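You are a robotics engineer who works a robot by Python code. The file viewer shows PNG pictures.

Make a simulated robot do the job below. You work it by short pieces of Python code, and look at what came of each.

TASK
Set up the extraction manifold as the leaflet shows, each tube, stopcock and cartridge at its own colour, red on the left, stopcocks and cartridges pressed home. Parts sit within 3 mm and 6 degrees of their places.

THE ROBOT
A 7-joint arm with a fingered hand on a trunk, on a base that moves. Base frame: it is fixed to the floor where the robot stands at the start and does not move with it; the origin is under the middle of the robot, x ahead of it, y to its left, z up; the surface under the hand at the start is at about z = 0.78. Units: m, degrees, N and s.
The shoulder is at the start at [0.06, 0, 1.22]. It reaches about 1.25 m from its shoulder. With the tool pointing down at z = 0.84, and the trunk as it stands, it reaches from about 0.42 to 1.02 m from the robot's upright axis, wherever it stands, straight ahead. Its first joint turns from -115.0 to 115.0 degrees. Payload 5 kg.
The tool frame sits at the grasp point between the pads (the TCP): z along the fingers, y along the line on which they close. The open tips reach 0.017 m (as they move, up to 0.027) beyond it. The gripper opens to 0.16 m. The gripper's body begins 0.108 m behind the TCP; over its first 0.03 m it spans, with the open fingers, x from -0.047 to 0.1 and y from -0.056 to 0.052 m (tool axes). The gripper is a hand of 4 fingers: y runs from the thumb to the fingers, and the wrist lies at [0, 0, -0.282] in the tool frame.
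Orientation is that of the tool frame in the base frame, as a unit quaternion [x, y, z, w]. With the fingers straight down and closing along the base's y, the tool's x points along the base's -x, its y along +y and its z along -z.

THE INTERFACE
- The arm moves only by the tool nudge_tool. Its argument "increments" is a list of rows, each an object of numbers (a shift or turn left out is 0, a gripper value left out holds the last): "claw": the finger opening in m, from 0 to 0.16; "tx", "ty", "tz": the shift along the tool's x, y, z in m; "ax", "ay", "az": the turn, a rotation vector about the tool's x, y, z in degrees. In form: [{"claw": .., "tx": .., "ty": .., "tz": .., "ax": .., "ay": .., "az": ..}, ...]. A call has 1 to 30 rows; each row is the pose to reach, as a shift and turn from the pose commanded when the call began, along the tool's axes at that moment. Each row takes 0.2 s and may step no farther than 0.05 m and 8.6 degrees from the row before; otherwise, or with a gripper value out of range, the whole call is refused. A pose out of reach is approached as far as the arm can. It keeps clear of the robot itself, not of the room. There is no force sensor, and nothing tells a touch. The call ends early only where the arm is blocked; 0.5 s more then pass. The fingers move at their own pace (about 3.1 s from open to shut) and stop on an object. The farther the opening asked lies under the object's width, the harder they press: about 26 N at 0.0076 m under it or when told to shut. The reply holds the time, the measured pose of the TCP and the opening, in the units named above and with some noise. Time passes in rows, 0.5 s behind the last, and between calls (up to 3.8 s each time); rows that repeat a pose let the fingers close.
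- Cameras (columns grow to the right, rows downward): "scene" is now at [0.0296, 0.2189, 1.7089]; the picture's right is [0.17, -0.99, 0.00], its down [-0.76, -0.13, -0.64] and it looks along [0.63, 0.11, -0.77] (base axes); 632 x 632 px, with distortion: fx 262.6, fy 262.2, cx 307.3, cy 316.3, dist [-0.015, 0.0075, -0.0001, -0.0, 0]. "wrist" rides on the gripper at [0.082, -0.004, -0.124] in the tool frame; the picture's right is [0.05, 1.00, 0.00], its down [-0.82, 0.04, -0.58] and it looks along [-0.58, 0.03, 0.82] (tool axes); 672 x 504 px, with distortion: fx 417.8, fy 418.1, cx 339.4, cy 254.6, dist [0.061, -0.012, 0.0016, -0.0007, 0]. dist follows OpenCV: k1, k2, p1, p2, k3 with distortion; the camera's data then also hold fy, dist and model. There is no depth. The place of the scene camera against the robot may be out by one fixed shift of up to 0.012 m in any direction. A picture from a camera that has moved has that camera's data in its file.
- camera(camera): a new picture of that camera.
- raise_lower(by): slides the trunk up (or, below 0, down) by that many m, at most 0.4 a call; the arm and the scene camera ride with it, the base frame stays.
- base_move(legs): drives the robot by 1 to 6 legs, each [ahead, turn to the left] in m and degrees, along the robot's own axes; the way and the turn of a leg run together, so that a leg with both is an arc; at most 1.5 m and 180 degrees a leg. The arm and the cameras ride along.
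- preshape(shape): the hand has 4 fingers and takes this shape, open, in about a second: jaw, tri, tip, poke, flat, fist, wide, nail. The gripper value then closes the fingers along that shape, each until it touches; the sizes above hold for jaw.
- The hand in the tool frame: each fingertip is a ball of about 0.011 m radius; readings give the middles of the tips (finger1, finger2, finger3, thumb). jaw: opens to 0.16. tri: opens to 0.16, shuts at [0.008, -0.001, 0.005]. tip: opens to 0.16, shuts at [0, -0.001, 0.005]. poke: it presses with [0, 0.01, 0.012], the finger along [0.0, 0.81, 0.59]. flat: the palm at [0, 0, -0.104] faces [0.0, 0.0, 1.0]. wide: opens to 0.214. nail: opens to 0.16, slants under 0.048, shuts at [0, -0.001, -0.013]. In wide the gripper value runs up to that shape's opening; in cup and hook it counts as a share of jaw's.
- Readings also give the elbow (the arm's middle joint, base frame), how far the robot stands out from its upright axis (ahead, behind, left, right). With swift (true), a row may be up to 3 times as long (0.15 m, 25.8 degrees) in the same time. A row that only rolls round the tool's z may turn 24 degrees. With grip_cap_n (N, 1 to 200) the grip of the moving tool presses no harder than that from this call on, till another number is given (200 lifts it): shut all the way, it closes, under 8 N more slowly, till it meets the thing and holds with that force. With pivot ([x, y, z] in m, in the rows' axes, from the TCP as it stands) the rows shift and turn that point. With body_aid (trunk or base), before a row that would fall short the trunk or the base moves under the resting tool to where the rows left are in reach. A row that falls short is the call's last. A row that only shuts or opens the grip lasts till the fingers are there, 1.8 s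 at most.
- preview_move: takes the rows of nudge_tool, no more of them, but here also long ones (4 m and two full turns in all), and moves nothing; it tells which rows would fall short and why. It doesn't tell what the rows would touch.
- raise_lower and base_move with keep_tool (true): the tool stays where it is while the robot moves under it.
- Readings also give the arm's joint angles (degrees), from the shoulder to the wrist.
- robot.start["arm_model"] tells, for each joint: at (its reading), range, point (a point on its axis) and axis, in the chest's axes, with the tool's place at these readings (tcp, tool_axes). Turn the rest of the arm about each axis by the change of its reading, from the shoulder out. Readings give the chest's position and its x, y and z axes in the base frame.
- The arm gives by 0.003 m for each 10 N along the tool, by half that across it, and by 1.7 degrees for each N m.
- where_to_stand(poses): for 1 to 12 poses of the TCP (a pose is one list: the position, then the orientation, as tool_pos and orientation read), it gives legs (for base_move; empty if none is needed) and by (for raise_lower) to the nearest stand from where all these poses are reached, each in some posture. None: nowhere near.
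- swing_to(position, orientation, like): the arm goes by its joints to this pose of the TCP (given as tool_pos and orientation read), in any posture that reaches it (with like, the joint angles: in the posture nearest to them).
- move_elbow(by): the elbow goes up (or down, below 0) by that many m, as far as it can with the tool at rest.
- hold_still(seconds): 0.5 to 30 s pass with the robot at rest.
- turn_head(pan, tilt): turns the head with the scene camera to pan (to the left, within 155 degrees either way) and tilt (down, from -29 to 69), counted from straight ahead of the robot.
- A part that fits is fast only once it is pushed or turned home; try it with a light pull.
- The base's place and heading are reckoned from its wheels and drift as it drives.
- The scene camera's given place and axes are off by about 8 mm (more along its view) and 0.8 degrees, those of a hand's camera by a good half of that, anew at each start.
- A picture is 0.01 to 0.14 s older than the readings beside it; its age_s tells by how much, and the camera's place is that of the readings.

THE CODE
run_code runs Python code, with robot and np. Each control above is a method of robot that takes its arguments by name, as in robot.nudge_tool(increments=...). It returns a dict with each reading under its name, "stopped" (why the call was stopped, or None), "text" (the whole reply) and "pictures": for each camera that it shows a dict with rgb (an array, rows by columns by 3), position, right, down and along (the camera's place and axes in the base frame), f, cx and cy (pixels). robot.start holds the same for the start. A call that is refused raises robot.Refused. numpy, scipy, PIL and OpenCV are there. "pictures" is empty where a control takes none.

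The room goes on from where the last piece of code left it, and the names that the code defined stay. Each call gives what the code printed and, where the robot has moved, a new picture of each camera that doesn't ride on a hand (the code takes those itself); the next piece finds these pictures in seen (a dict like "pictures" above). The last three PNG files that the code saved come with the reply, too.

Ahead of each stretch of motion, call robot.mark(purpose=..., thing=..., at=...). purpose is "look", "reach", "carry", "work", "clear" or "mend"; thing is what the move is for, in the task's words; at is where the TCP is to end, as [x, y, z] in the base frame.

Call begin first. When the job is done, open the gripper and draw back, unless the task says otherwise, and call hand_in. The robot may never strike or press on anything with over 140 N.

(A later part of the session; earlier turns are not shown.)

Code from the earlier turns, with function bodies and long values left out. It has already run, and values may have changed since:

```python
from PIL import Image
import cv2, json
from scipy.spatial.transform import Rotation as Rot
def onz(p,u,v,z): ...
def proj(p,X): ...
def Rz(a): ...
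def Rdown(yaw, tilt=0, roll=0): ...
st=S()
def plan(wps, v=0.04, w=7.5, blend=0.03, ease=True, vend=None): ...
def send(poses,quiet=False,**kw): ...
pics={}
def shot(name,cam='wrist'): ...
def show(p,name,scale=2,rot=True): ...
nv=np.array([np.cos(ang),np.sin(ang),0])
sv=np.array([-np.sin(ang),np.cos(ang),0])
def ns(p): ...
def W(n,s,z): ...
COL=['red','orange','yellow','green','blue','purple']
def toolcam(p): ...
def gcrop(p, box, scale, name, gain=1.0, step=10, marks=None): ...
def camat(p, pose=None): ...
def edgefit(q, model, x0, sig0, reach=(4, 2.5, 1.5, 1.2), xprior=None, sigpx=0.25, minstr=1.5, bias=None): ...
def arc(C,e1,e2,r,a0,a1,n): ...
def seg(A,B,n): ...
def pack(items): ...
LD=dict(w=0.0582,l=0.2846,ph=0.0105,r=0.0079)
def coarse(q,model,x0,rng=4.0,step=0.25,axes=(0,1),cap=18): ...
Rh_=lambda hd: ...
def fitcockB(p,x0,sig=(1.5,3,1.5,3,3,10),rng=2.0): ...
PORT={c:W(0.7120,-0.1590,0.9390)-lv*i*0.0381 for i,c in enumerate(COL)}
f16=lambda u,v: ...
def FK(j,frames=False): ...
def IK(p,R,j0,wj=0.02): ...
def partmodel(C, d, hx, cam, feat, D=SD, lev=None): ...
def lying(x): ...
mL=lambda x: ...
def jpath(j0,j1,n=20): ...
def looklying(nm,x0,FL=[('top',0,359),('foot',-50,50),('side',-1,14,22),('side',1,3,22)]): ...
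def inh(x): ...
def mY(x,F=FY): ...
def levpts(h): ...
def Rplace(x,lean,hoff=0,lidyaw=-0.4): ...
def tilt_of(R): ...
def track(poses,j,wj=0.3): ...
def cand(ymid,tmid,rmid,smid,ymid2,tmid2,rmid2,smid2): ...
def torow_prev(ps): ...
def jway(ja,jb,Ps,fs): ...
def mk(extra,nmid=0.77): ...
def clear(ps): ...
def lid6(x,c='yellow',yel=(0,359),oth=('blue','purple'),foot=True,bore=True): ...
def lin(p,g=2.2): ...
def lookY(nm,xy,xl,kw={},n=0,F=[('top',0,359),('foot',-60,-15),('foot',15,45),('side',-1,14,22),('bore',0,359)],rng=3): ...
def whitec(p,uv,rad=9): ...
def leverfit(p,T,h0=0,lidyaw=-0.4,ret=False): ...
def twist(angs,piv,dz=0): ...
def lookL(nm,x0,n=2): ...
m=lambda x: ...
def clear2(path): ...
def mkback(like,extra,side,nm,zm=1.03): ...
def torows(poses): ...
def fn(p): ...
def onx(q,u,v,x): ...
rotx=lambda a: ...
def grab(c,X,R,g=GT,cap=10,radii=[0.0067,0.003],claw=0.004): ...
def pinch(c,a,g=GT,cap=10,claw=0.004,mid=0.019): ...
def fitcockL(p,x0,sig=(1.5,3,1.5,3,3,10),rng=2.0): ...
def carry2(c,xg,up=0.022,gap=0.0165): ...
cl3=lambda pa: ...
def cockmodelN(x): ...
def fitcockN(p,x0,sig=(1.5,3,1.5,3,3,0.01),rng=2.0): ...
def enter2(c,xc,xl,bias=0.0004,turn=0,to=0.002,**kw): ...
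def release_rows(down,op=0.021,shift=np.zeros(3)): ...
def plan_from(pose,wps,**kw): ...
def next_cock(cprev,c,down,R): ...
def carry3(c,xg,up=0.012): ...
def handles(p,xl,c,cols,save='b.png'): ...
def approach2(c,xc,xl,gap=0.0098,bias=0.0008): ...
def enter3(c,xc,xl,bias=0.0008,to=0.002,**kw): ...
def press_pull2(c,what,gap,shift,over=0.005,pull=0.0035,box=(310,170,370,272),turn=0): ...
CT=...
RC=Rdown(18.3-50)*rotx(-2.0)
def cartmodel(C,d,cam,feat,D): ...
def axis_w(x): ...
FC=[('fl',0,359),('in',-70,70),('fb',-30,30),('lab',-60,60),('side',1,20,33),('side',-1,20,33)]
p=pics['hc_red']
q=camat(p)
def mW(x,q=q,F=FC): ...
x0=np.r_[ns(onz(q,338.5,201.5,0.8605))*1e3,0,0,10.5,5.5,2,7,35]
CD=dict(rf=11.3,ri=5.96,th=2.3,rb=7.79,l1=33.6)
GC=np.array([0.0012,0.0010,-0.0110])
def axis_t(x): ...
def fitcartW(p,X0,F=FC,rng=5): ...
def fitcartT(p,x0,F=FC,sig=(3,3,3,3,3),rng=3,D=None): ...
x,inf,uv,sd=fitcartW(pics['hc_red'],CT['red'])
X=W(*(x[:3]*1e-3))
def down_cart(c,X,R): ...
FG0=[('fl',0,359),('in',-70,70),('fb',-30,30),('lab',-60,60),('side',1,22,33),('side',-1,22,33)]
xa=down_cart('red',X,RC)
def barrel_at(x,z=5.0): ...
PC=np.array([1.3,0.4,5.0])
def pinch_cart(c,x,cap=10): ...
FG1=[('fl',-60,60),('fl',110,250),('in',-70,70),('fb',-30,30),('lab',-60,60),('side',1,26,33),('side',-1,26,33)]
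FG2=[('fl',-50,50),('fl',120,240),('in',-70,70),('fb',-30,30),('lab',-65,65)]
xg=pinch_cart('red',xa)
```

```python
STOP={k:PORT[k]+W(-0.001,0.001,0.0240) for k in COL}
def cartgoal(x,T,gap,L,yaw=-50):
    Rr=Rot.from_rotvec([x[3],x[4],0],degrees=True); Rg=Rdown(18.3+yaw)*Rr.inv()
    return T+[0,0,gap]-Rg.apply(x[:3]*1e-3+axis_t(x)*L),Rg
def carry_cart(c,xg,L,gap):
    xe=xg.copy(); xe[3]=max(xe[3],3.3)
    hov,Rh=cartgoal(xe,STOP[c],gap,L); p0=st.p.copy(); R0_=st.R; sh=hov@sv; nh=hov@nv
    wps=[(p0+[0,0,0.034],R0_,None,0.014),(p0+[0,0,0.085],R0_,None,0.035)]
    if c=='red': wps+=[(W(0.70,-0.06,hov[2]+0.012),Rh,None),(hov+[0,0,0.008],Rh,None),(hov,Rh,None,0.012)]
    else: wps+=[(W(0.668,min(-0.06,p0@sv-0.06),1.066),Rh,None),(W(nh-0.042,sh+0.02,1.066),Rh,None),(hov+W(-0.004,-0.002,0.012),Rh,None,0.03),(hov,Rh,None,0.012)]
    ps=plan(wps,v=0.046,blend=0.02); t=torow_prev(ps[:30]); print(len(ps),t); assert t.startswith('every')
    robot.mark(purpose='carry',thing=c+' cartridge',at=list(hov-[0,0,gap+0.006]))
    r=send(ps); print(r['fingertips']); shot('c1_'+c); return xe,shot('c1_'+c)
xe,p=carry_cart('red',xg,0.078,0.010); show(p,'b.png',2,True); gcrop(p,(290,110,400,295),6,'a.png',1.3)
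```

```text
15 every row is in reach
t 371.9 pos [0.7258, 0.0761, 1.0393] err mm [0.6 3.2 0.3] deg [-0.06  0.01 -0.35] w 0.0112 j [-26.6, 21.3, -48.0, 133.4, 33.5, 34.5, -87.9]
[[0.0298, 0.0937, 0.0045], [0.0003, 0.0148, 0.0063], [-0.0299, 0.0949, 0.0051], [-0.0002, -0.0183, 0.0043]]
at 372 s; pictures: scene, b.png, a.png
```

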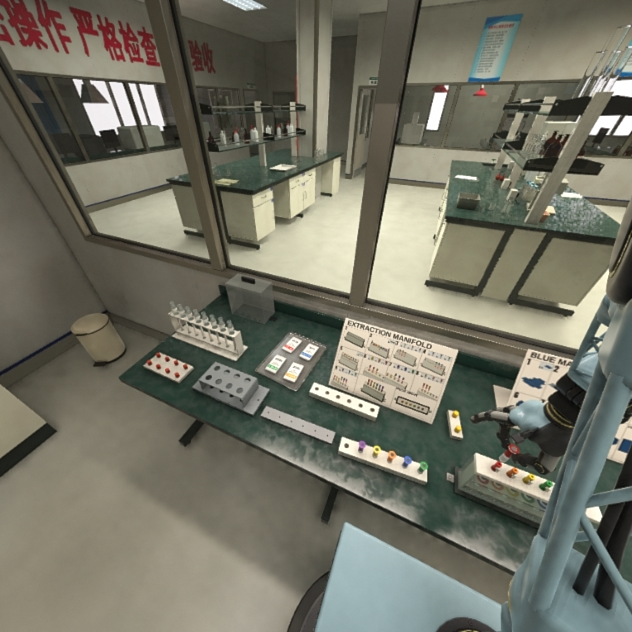

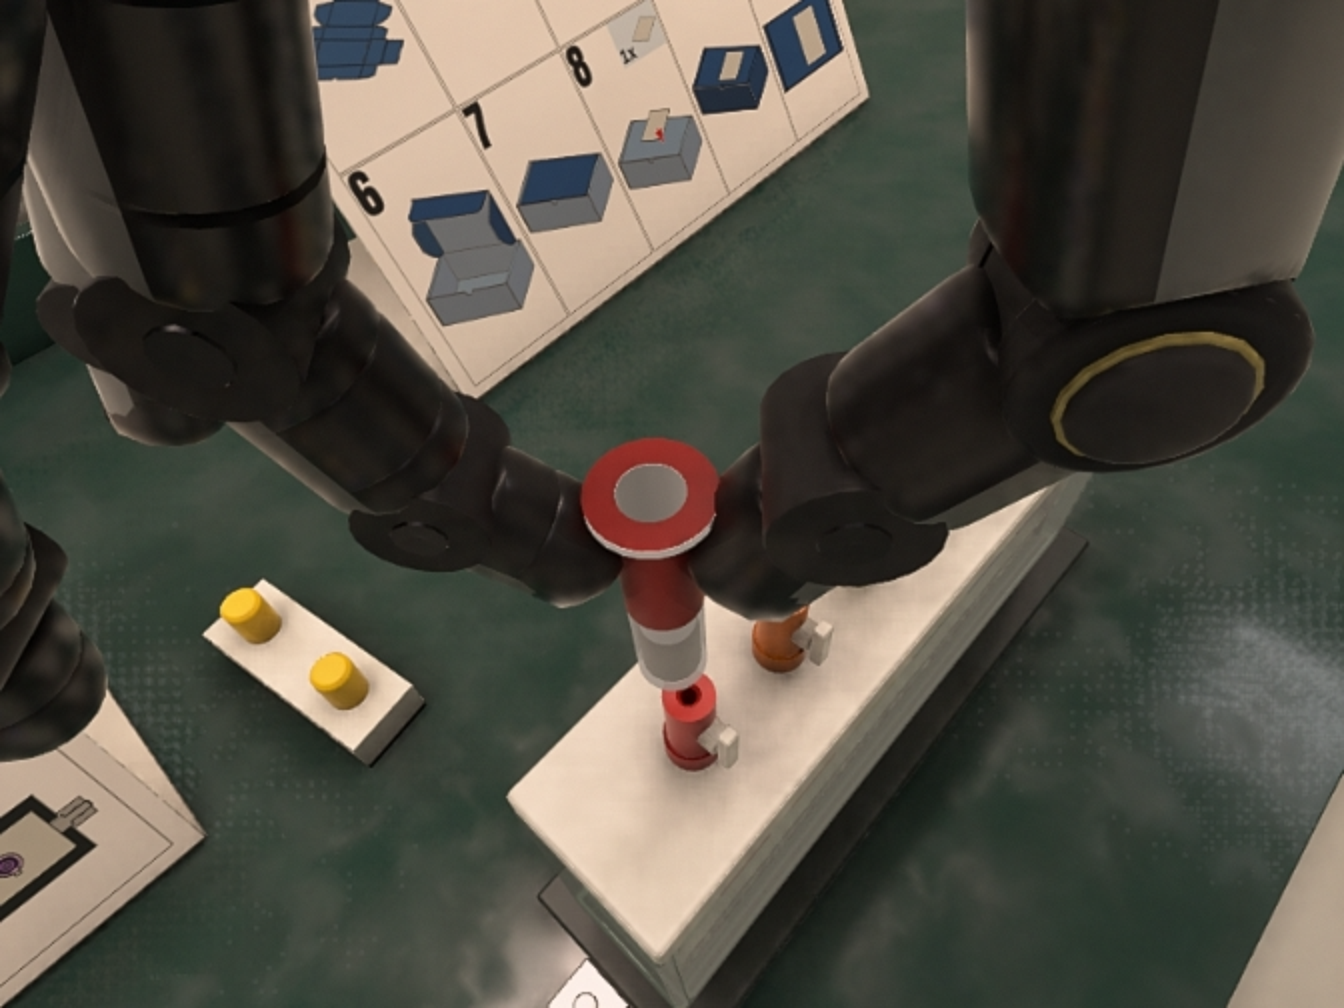

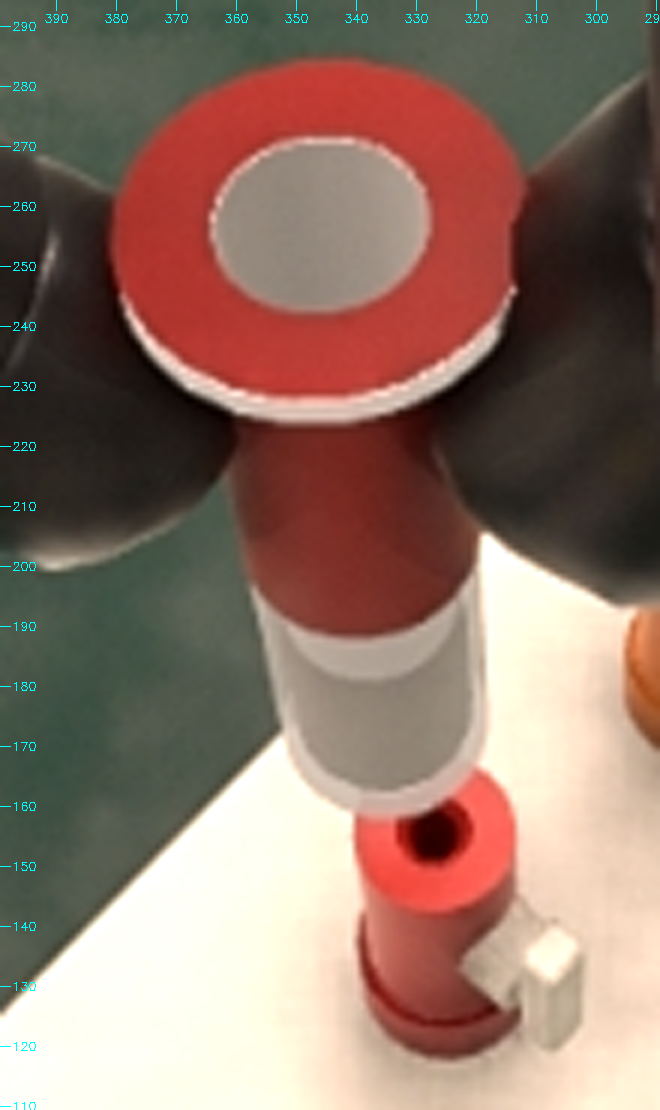

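```python
p=pics['c1_red']; x,inf,uv,sd=fitcartT(p,xe,F=FG2); print(x.round(2),inf); xh=x.copy(); TC=toolcam(lin(p,1.8))
def mS(y):
    D=dict(CD,zsh=y[0],rsh=y[1],rl=y[2]); C=xh[:3]*1e-3; return cartmodel(C,axis_t(np.r_[xh[:3],y[3],xh[4]]),TC['position'],[('ring',-75,75,'sh'),('side',1,40,58,'rl'),('side',-1,40,58,'rl')],D)
y0=np.array([66,7.6,7.6,xh[3]]); y0=coarse(toolcam(p),mS,y0,6,0.25,axes=(0,3))
y,inf,uv2,sd=edgefit(TC,mS,y0,[5,0.5,0.5,1],reach=(2.5,1.5,1.2),minstr=0.4); print(y.round(2),inf,sd.round(2))
gcrop(p,(300,112,375,215),11,'a.png',1.1,marks=np.vstack([uv,uv2]))
s=shot('s_cart','scene'); Image.fromarray(cv2.resize(s['rgb'][425:490,480:545],None,fx=14,fy=14,interpolation=cv2.INTER_CUBIC)).save('b.png')
print(list(pics.keys()))
```

```text
[  0.41   1.08 -12.05   3.7    0.62] {'fl-50': -0.0, 'fl120': -0.01, 'in-70': 0.02, 'fb': -0.06, 'lab': -0.01}
[61.99  7.55  7.61  3.65] {'sh': 0.0, 'side1_40': 0.03, 'side-1_40': 0.01} [0.2  0.06 0.02 0.02]
['look1', 'look2', 'r1', 'w0', 'r1w', 'r2', 'r3', 'r4', 'r5', 'r6', 'r7', 'r8', 'k1', 'k2', 'k3', 'k4', 'k4b', 'k5', 'k6', 'k7', 'k8', 't1', 't1b', 't2', 't3', 't4', 't5', 'u1', 'u1b', 'u2', 'u3', 'u4', 'u5', 'u6', 'pt_orange', 'pg_orange', 'u_o1', 'u_o2', 'uf_orange', 'ur_orange', 'pt_yellow', 'pg_yellow', 'u_y1', 'ue_yellow', 'uf_yellow', 'ur_yellow', 'pt_green', 'pg_green', 'u_g1', 'ue_green', 'uf_green', 'ur_green', 'pt_blue', 'pg_blue', 'u1_blue', 'ue_blue', 'uf_blue', 'ur_blue', 'pt_purple', 'pg_purple', 'u1_purple', 'ue_purple', 'uf_purple', 'ur_purple', 'l1', 'l2', 'l3', 'l4', 'l5', 'l6', 'l7', 's_l7', 'l8', 'l9', 'l9b', 'l10', 's_sc', 'sc1', 'sc2', 'sc3', 'sc4', 'sc5', 'sc6', 'sc7', 'sc8', 'sc9', 'sc10', 'sc11', 'h_orange', 'g0_orange', 'g1_orange', 'p1_orange', 'p2_orange', 'p3_orange', 'p4_orangestopcock',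 'p5_orangestopcock', 'p6_orange', 'p7_orangestopcock', 'h_yellow', 'g0_yellow', 'g1_yellow', 'g2_yellow', 'g3_yellow', 'p1_yellow', 's_drop', 'y1', 'y2', 'y3', 'y4', 'y5', 'y6', 'y7', 'y8', 'y9', 'y10', 'y11', 'y12', 'y13', 'y14', 'y15', 's15', 'y16', 'y17', 'y18', 'y19', 'y20', 'y21', 'y22', 'y23', 'y24', 'y25', 'y26', 'y27', 'y28', 'h_green', 'g0_green', 'g1_green', 'p1_green', 'p2_green', 'p3_green', 'p4_greenstopcock', 'p5_greenstopcock', 'p7_green', 'h_blue', 'g0_blue', 'g1_blue', 'p1_blue', 'p2_blue', 'p3_blue', 'p4_bluestopcock', 'p5_bluestopcock', 'p7_blue', 'h_purple', 'g0_purple', 'g1_purple', 'p1_purple', 'p2_purple', 'p3_purple', 'p4_purplestopcock', 'p5_purplestopcock', 'p7_purple', 'hc_red', 'gc0_red', 'gc1_red', 'gc2_red', 'c1_red', 's_cart']
at 372 s; pictures: a.png, b.png
```

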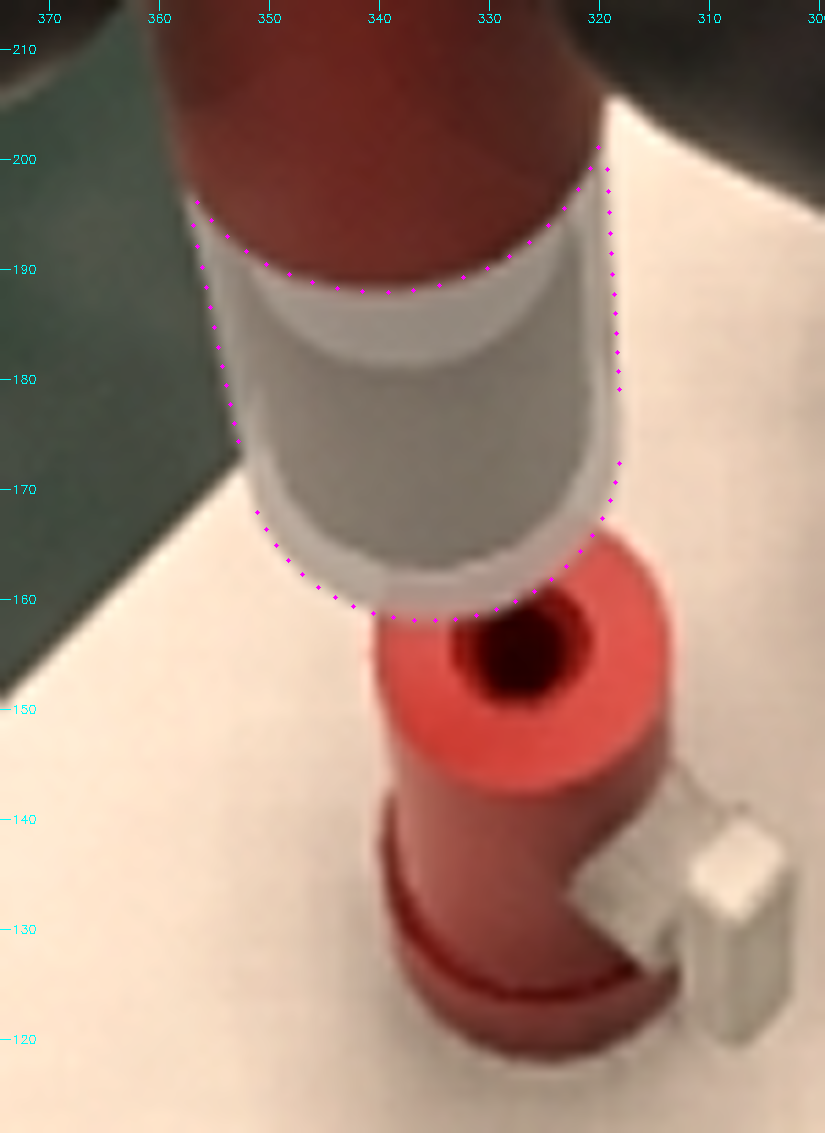

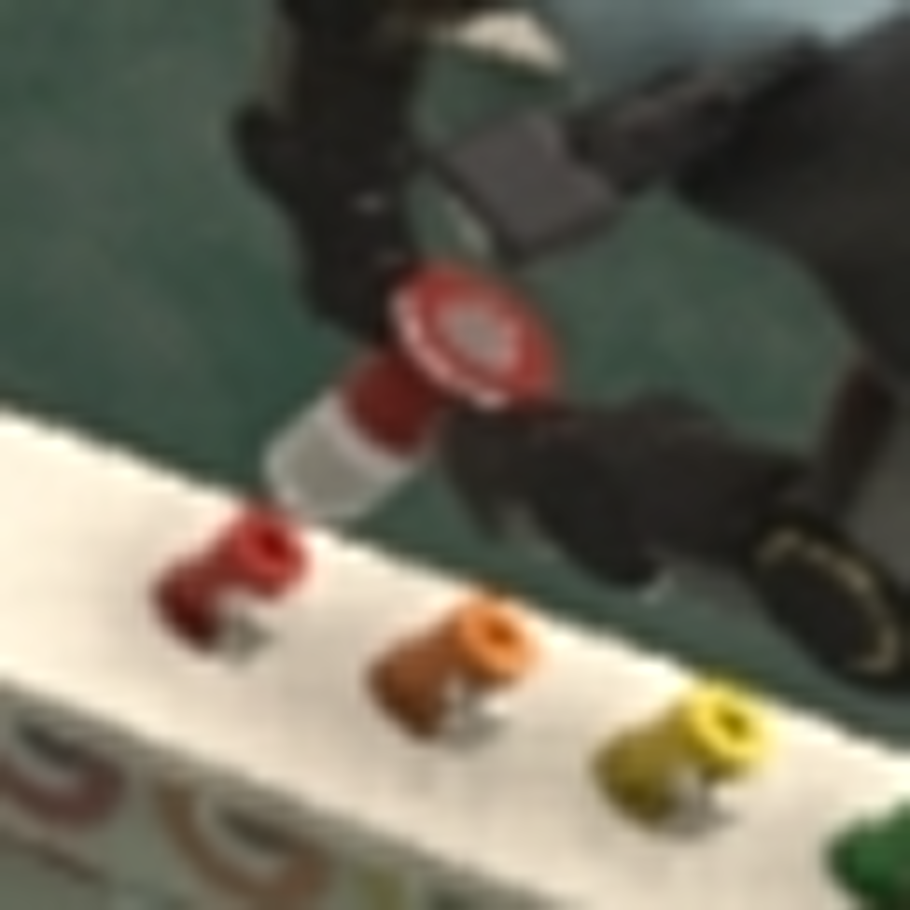

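```python
cands=[]
for k,pp in pics.items():
    if 'cmd' not in pp or pp['rgb'].shape[0]!=504: continue
    try:
        q=camat(pp); Xl=W(0.915,0.25,0.84); c_=(Xl-q['position'])@np.array(q['along']); uv=proj(q,Xl)[0]
        if c_>0 and 0<uv[0]<672 and 0<uv[1]<504: cands.append((round(float(np.linalg.norm(Xl-q['position'])),3),k,uv.round().tolist()))
    except Exception as e: pass
print(sorted(cands)[:14])
ks=[k for _,k,_ in sorted(cands)[:4]]
Image.fromarray(np.vstack([np.hstack([pics[k]['rgb'][::-1,::-1] for k in ks[:2]]),np.hstack([pics[k]['rgb'][::-1,::-1] for k in ks[2:4]])])).save('a.png')
Image.fromarray(np.hstack([pics[k]['rgb'][::-1,::-1] for k in ['look1','look2']])).save('b.png')
```

```text
[(0.232, 'pg_green', [351.0, 320.0]), (0.232, 'pg_purple', [265.0, 313.0]), (0.237, 'pg_orange', [429.0, 324.0]), (0.24, 't2', [177.0, 310.0]), (0.24, 't3', [177.0, 310.0]), (0.254, 'pt_green', [351.0, 278.0]), (0.255, 'pt_purple', [275.0, 275.0]), (0.261, 'pg_blue', [85.0, 308.0]), (0.262, 'pt_orange', [427.0, 282.0]), (0.274, 't1', [179.0, 247.0]), (0.274, 't1b', [179.0, 247.0]), (0.277, 't4', [203.0, 255.0]), (0.277, 't5', [203.0, 255.0]), (0.281, 'pt_blue', [114.0, 267.0])]
at 372 s; pictures: a.png, b.png
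```

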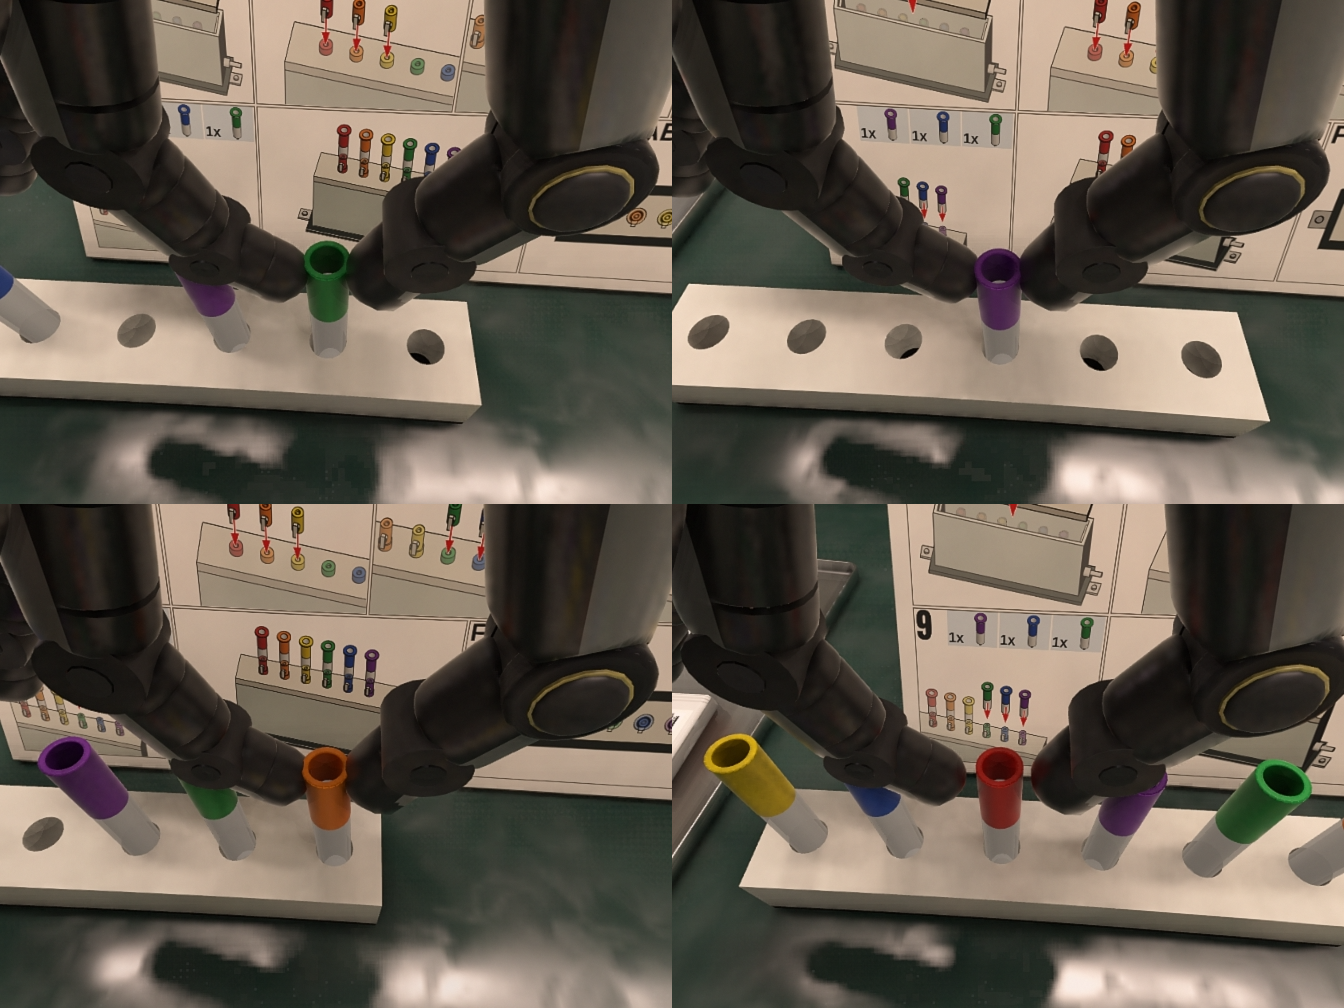

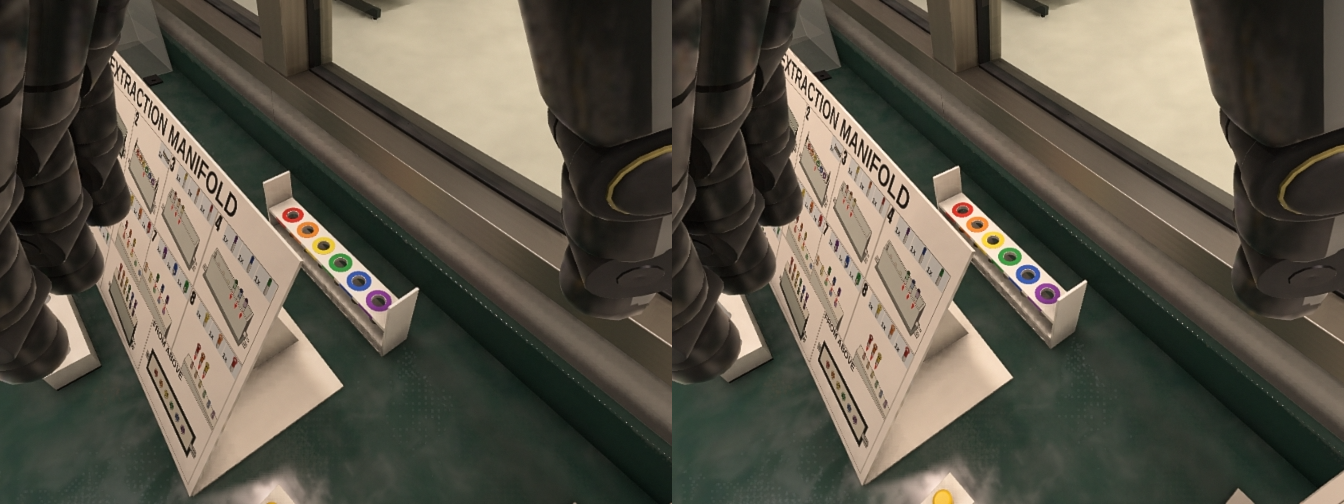

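```python
im=pics['pg_purple']['rgb'][::-1,::-1]; im2=pics['pg_orange']['rgb'][::-1,::-1]
Image.fromarray(np.vstack([cv2.resize(im[100:150,205:340],None,fx=10,fy=10,interpolation=cv2.INTER_CUBIC),cv2.resize(im2[118:198,250:385],None,fx=10,fy=10,interpolation=cv2.INTER_CUBIC)])).save('b.png')
def stopmodel(x,c,cam,top=(-110,110),extra=(),bore=True):
    # x: stopcock top (n,s,z mm), lid yaw
    C=W(*(x[:3]*1e-3)); dz=np.array([0,0,-1.]); en=Rz(x[3]).apply(nv); es=Rz(x[3]).apply(sv); i=COL.index(c)
    cr=(cam-C)*[1,1,0]; e1=cr/np.linalg.norm(cr); e2=np.cross([0,0,1.],e1); it=[]
    if top: it+=[('top',arc(C,e1,e2,0.00673,top[0],top[1],24))]
    if bore: it+=[('csk',arc(C,e1,e2,0.00308,-70,70,10))]
    it+=[('pfoot',arc(C+dz*(0.0238+LD['ph']),e1,e2,LD['r'],-75,25,18))]
    M=C-es*(2.5-i)*0.0381+dz*(0.0238+LD['ph']); sc=(2.5-i)*0.0381
    it+=[('lnear',seg(M-en*LD['wn']+es*min(0.135,sc+0.03)+dz*0.0009,M-en*LD['wn']+es*max(-0.135,sc-0.10)+dz*0.0009,20))]
    for k in extra:
        Pk=C-es*(COL.index(k)-i)*0.0381+dz*(0.0238+LD['ph']); cr=(cam-Pk)*[1,1,0]; f1=cr/np.linalg.norm(cr); it+=[(k,arc(Pk,f1,np.cross([0,0,1.],f1),LD['r'],-75,15,14))]
    return pack(it)
def fitstop(p,c,x0,rng=4,sig=(3,3,2,0.4),**kw):
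    q=camat(p); m=lambda x:stopmodel(x,c,q['position'],**kw); y=coarse(q,m,x0,rng,0.25)
    return edgefit(camat(lin(p,1.8)),m,y,sig,reach=(2.5,1.5,1.2),minstr=0.4,xprior=np.r_[y[:2],x0[2:]])
p=pics['c1_red']
xs,inf,uvs,sd=fitstop(p,'red',np.r_[ns(STOP['red'])*1e3,-0.35],rng=6,extra=['orange']); print(xs.round(2),inf,sd.round(2))
CD.update(zsh=62.0,rsh=7.57,rl=7.6)
def cartstate(x,xs,pose=None,tip=69.0):
    tp,tR=pose or (st.p,st.R); T=W(*(xs[:3]*1e-3)); out=[tp+tR.apply((x[:3]+axis_t(x)*l)*1e-3)-T for l in (0,CD['zsh'],tip)]
    print('top',(ns(out[0])*1e3).round(1),'shoulder',(ns(out[1])*1e3).round(1),'tip',(ns(out[2])*1e3).round(1)); return out
cartstate(xh,xs); gcrop(p,(230,20,420,200),6,'a.png',1.0,marks=uvs)
```

```text
[ 7.1060e+02 -1.6151e+02  9.6345e+02 -1.3000e-01] {'top': 0.23, 'csk': -0.0, 'pfoot': -0.01, 'lnear': -0.06, 'orange': -0.18} [0.07 0.08 0.29 0.04]
top [ 0.7  3.7 87.6] shoulder [ 0.3  3.5 25.6] tip [ 0.3  3.5 18.6]
at 372 s; pictures: b.png, a.png
```

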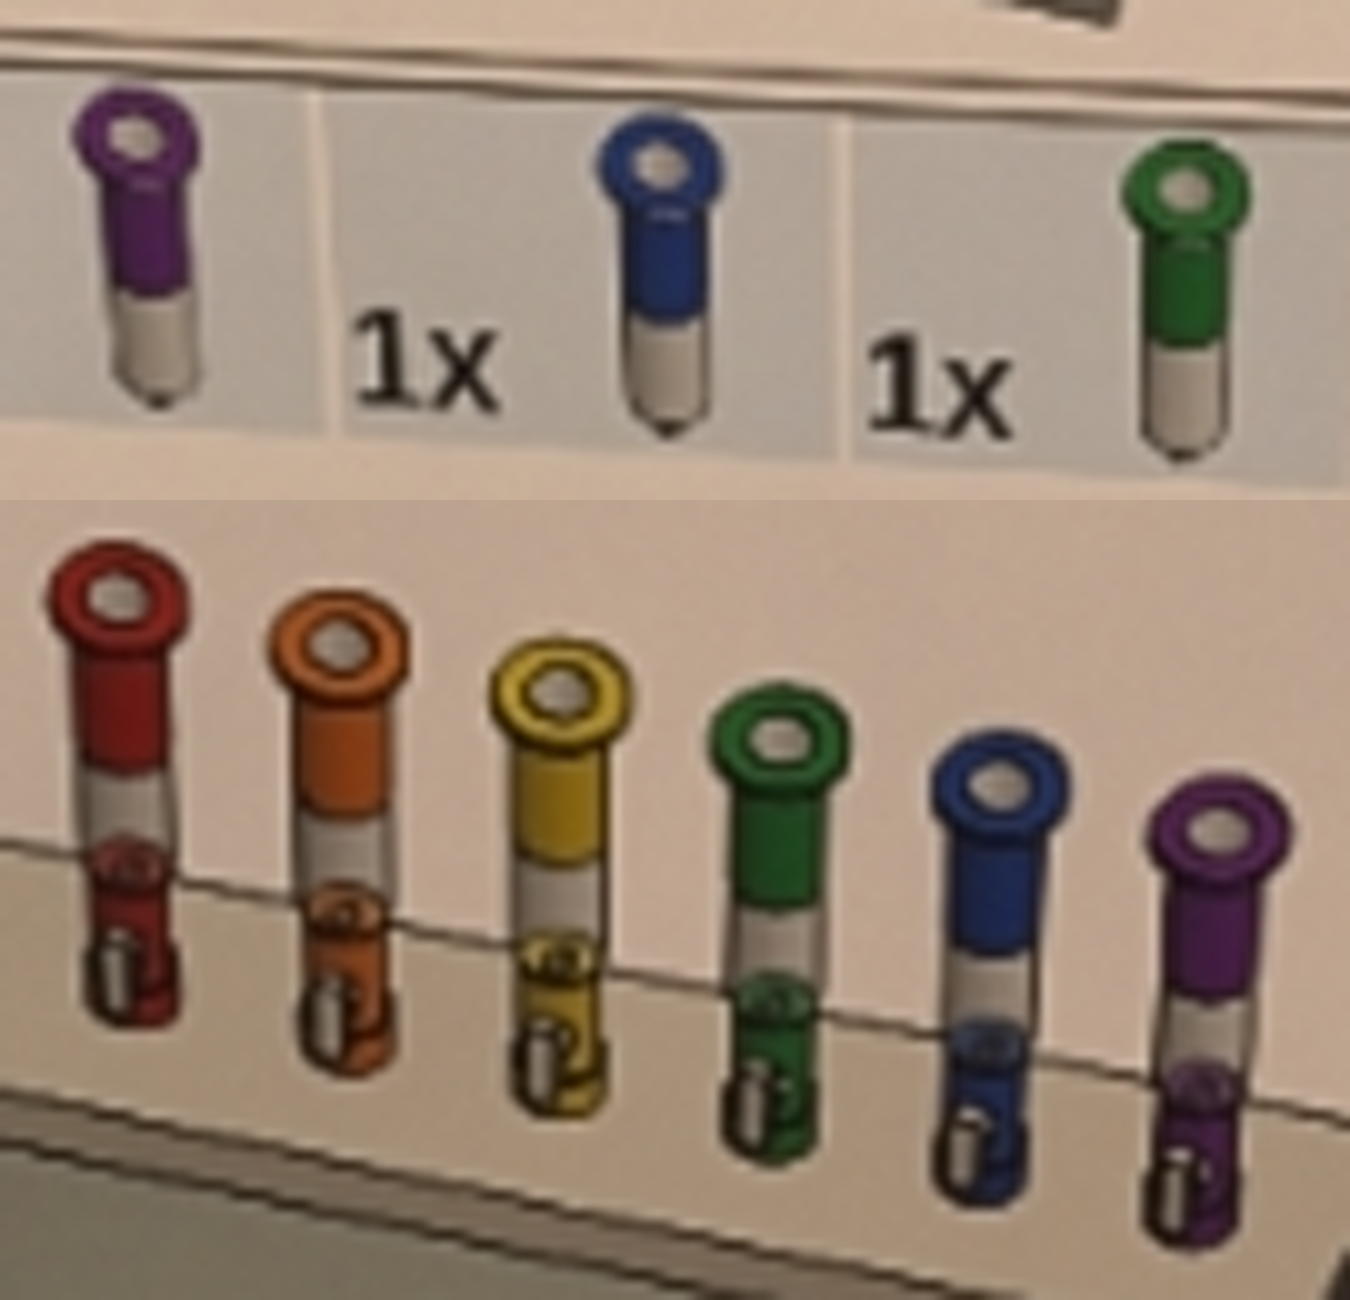

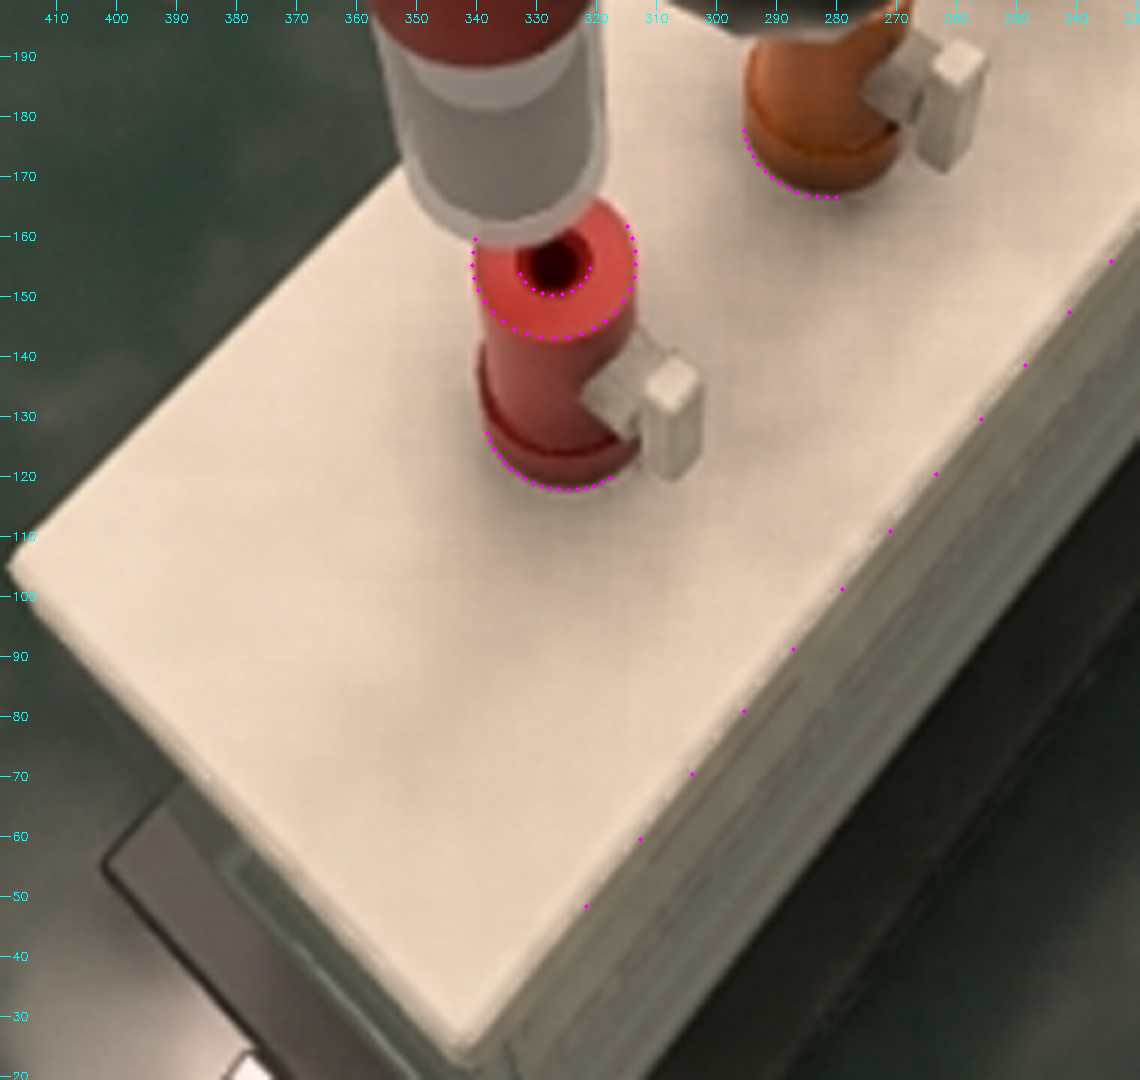

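```python
LT=0.072
FH=[('fl',-50,50),('fl',120,240),('in',-70,70),('fb',-30,30),('lab',-65,65),('ring',-70,70,'sh'),('side',1,40,58,'rl'),('side',-1,40,58,'rl')]
def lookcart(nm,c,x,xs,n=2,rng=4,F=FH,**kw):
    for _ in range(n): shot(nm)
    p=pics[nm]; xs,inf,uvs,sd=fitstop(p,c,xs,rng=rng,**kw); print('stop',xs.round(2).tolist(),inf)
    x,inf,uv,sd=fitcartT(p,x,F=F,rng=2.5); print('part',x.round(2).tolist(),inf)
    o=cartstate(x,xs,p['cmd'],LT*1e3); box=(305,118,375,215)
    Image.fromarray(np.hstack([gcrop(p,box,10,None,1.15),gcrop(p,box,10,None,1.15,marks=np.vstack([uv,uvs]))])).save('a.png')
    gcrop(p,(200,20,520,300),3,'b.png',1.1,step=20,marks=np.vstack([uv,uvs]))
    return x,xs,o
def approach_cart(c,x,xs,gap=0.003,bias=0.0003,**kw):
    P,Rg=cartgoal(x,W(*(xs[:3]*1e-3)),gap,LT); P=P+Rg.apply([bias,0,0])*[1,1,0]; dz=st.p[2]-P[2]
    send([(P+[0,0,dz*f],Rg,None) for f in ((0.65,0.3,0.08,0) if dz>0.008 else (0.6,0.2,0))])
    return lookcart('c2_'+c,c,x,xs,**kw)
xh,inf,_,_=fitcartT(p,xh,F=FH); print(xh.round(2),inf)
x2,xs2,o=approach_cart('red',xh,xs,top=(-55,55),bore=False,extra=['orange'])
```

```text
[  0.41   1.08 -12.05   3.65   0.59] {'fl-50': 0.0, 'fl120': -0.0, 'in-70': 0.01, 'fb': -0.05, 'lab': -0.05, 'sh': 0.03, 'side1_40': 0.07, 'side-1_40': -0.02}
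t 373.1 pos [0.7247, 0.0723, 1.0258] err mm [-0.7  2.9 -0.6] deg [ 0.02 -0.27 -0.24] w 0.0112 j [-24.7, 22.6, -46.8, 134.1, 37.0, 32.9, -92.0]
stop [711.94, -159.93, 963.16, -0.25] {'top': 0.07, 'pfoot': 0.01, 'lnear': -0.03, 'orange': -0.07}
part [0.4, 1.08, -12.03, 3.64, 0.58] {'fl-50': 0.02, 'fl120': 0.03, 'in-70': 0.01, 'fb': -0.05, 'lab': -0.08, 'sh': 0.02, 'side1_40': 0.13, 'side-1_40': -0.03}
top [-1.5 -1.4 75.3] shoulder [-1.5 -1.4 13.3] tip [-1.5 -1.4  3.3]
at 373 s; pictures: scene, a.png, b.png
```

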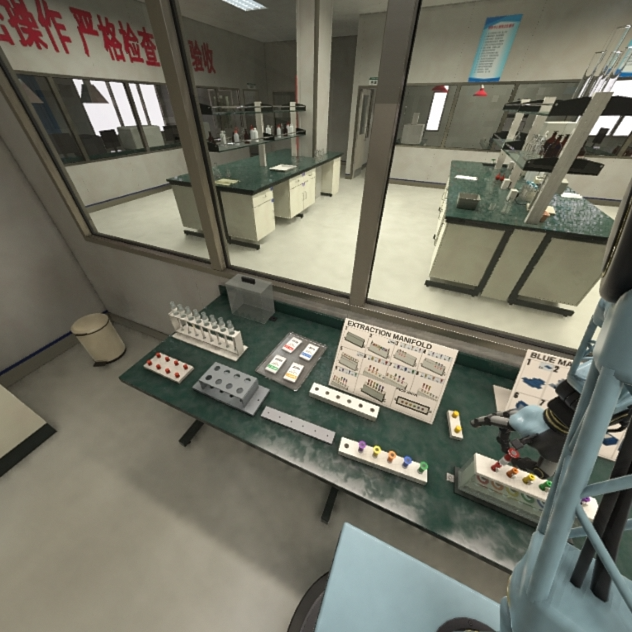

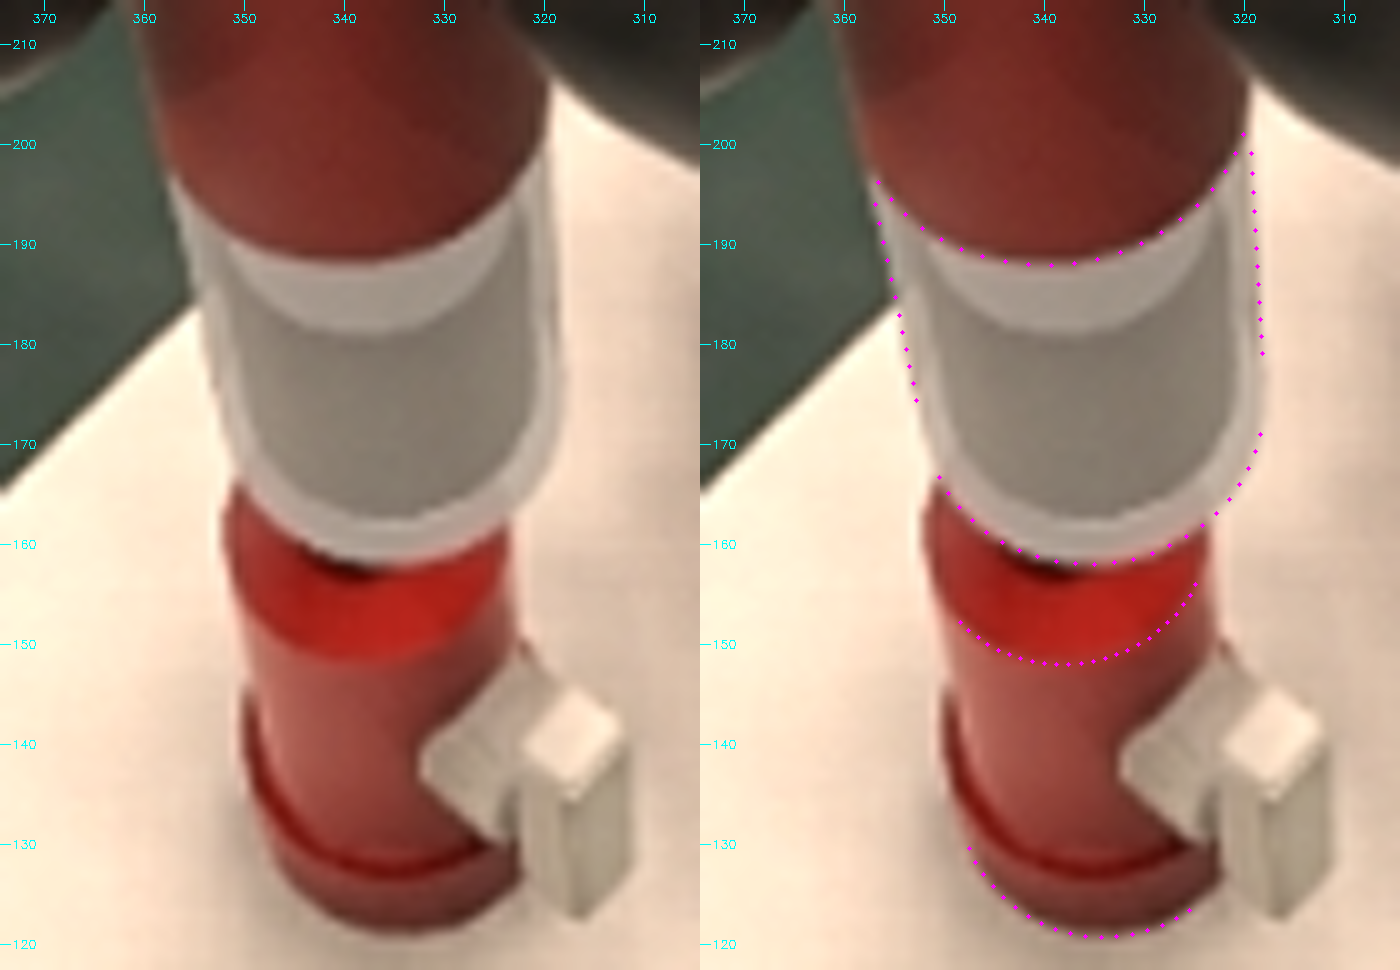

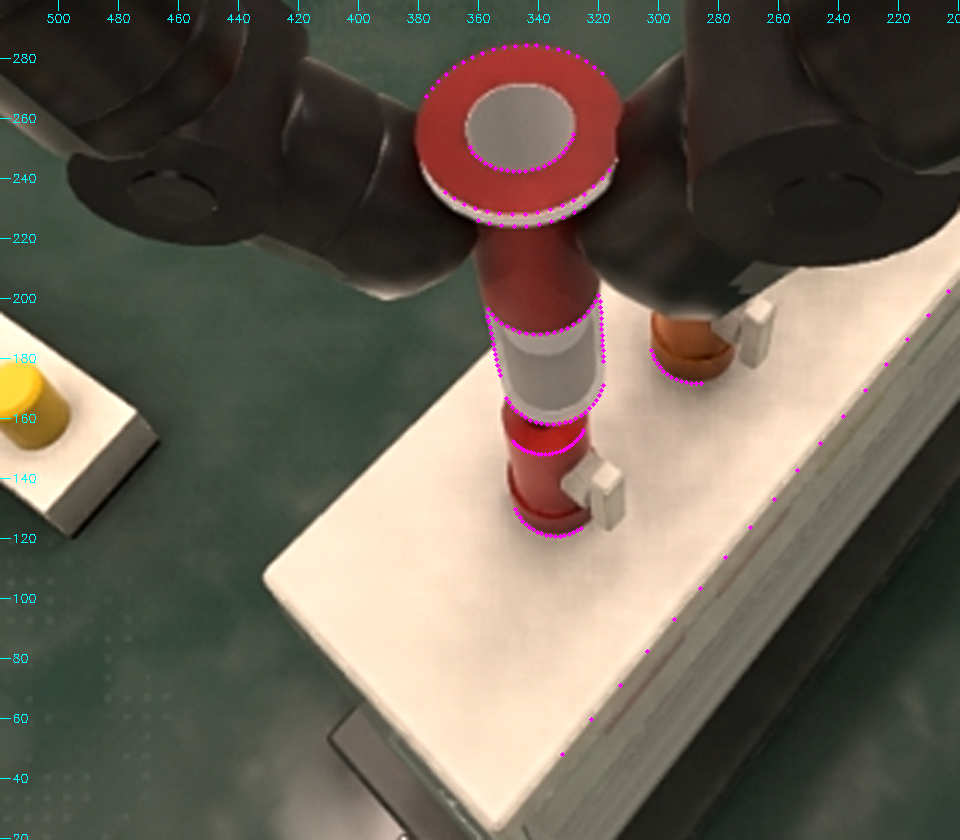

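```python
def trim_cart(c,x,xs,gap=0.001,bias=0.0003,nm='c2b_',**kw):
    P,Rg=cartgoal(x,W(*(xs[:3]*1e-3)),gap,LT); P=P+Rg.apply([bias,0,0])*[1,1,0]; dz=st.p[2]-P[2]
    send([(P+[0,0,dz*f],Rg,None) for f in (0.5,0)])
    return lookcart(nm+c,c,x,xs,**kw)
x2,xs2,o=trim_cart('red',x2,xs2,top=(-55,55),bore=False,extra=['orange'])
```

```text
t 373.7 pos [0.7253, 0.0707, 1.0251] err mm [-0.9 -0.6  1. ] deg [ 0.02 -0.29 -0.24] w 0.0112 j [-24.5, 22.9, -46.6, 133.9, 37.2, 32.9, -92.1]
stop [711.86, -158.12, 962.06, -0.28] {'top': -0.03, 'pfoot': 0.06, 'lnear': -0.02, 'orange': 0.01}
part [0.28, 1.32, -12.64, 4.34, 1.27] {'fl-50': 0.1, 'fl120': 0.01, 'in-70': 0.0, 'fb': -0.0, 'lab': -0.04, 'sh': 0.03, 'side1_40': 0.08, 'side-1_40': -0.07}
top [ 0.1 -1.5 74.7] shoulder [-1.  -1.5 12.7] tip [-1.1 -1.5  2.7]
at 374 s; pictures: scene, a.png, b.png
```

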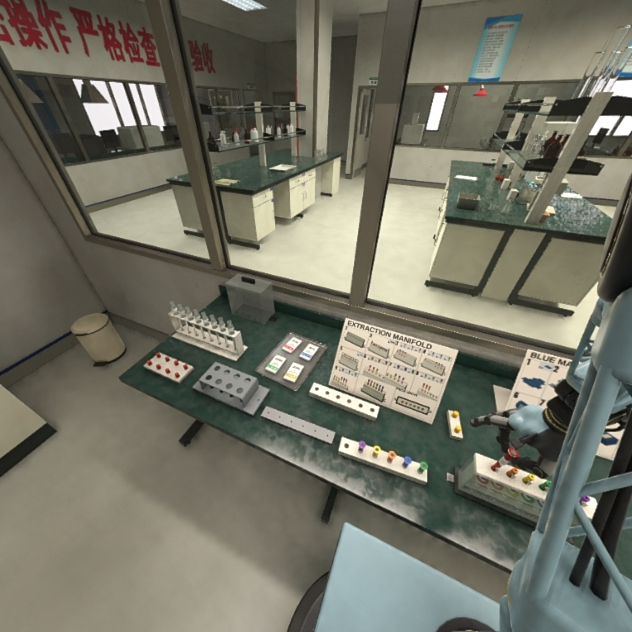

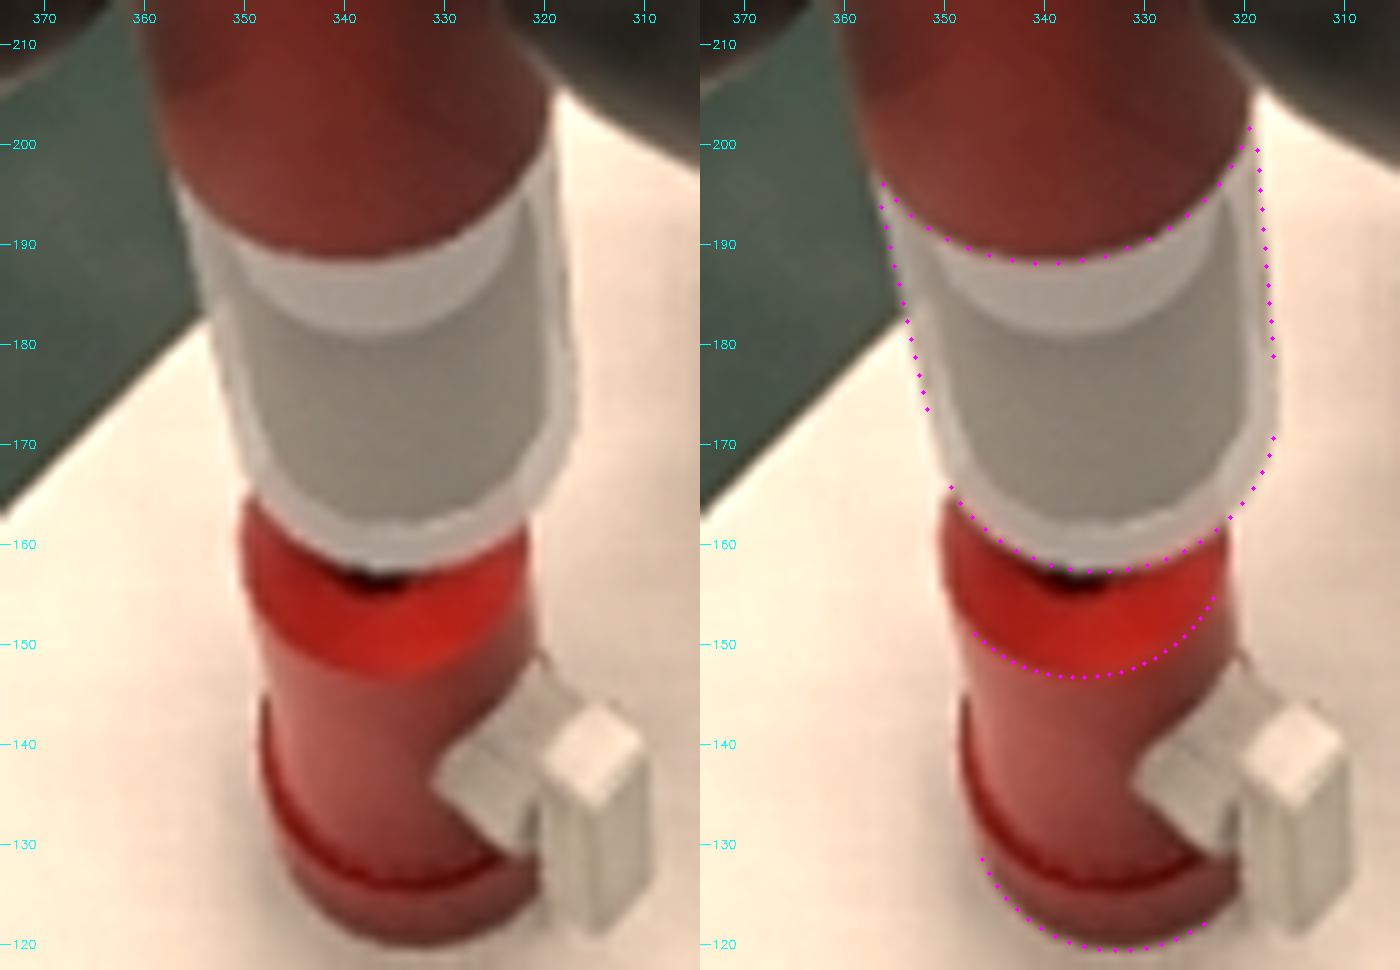

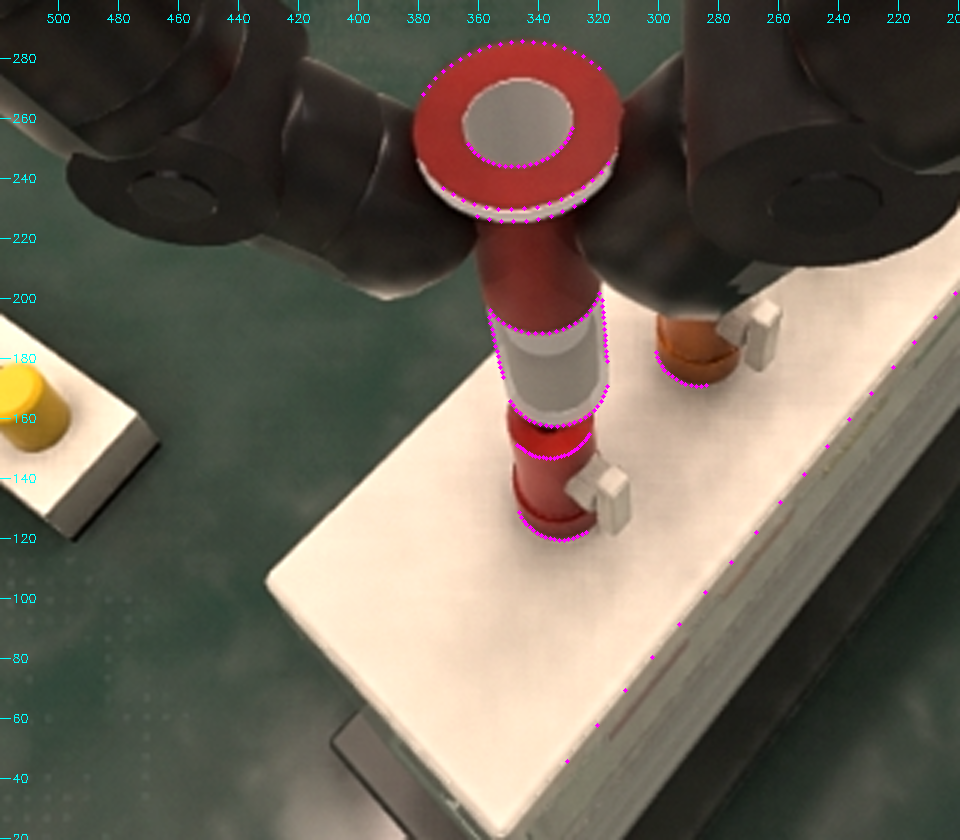

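```python
LT=0.075
p0=st.p.copy()
send([(p0+W(0,0.0003,0.0025),st.R,None),(p0+W(0.0002,0.0008,0.0036),st.R,None)])
x2,xs2,o=lookcart('c2c_red','red',x2,xs2,top=(-55,55),bore=False,extra=['orange'])
```

```text
t 374.6 pos [0.7256, 0.0716, 1.0273] err mm [-0.5 -0.5 -0.4] deg [ 0.02 -0.29 -0.24] w 0.0112 j [-24.7, 22.5, -46.9, 134.0, 36.7, 33.1, -91.6]
stop [712.24, -156.7, 963.96, -0.26] {'top': 0.03, 'pfoot': 0.01, 'lnear': -0.03, 'orange': -0.04}
part [0.4, 1.09, -12.07, 3.55, 0.65] {'fl-50': 0.04, 'fl120': 0.03, 'in-70': 0.05, 'fb': -0.03, 'lab': -0.05, 'sh': 0.04, 'side1_40': 0.12, 'side-1_40': -0.12}
top [-0.3 -2.2 75.8] shoulder [-0.3 -2.1 13.8] tip [-0.3 -2.1  0.8]
at 375 s; pictures: scene, a.png, b.png
```

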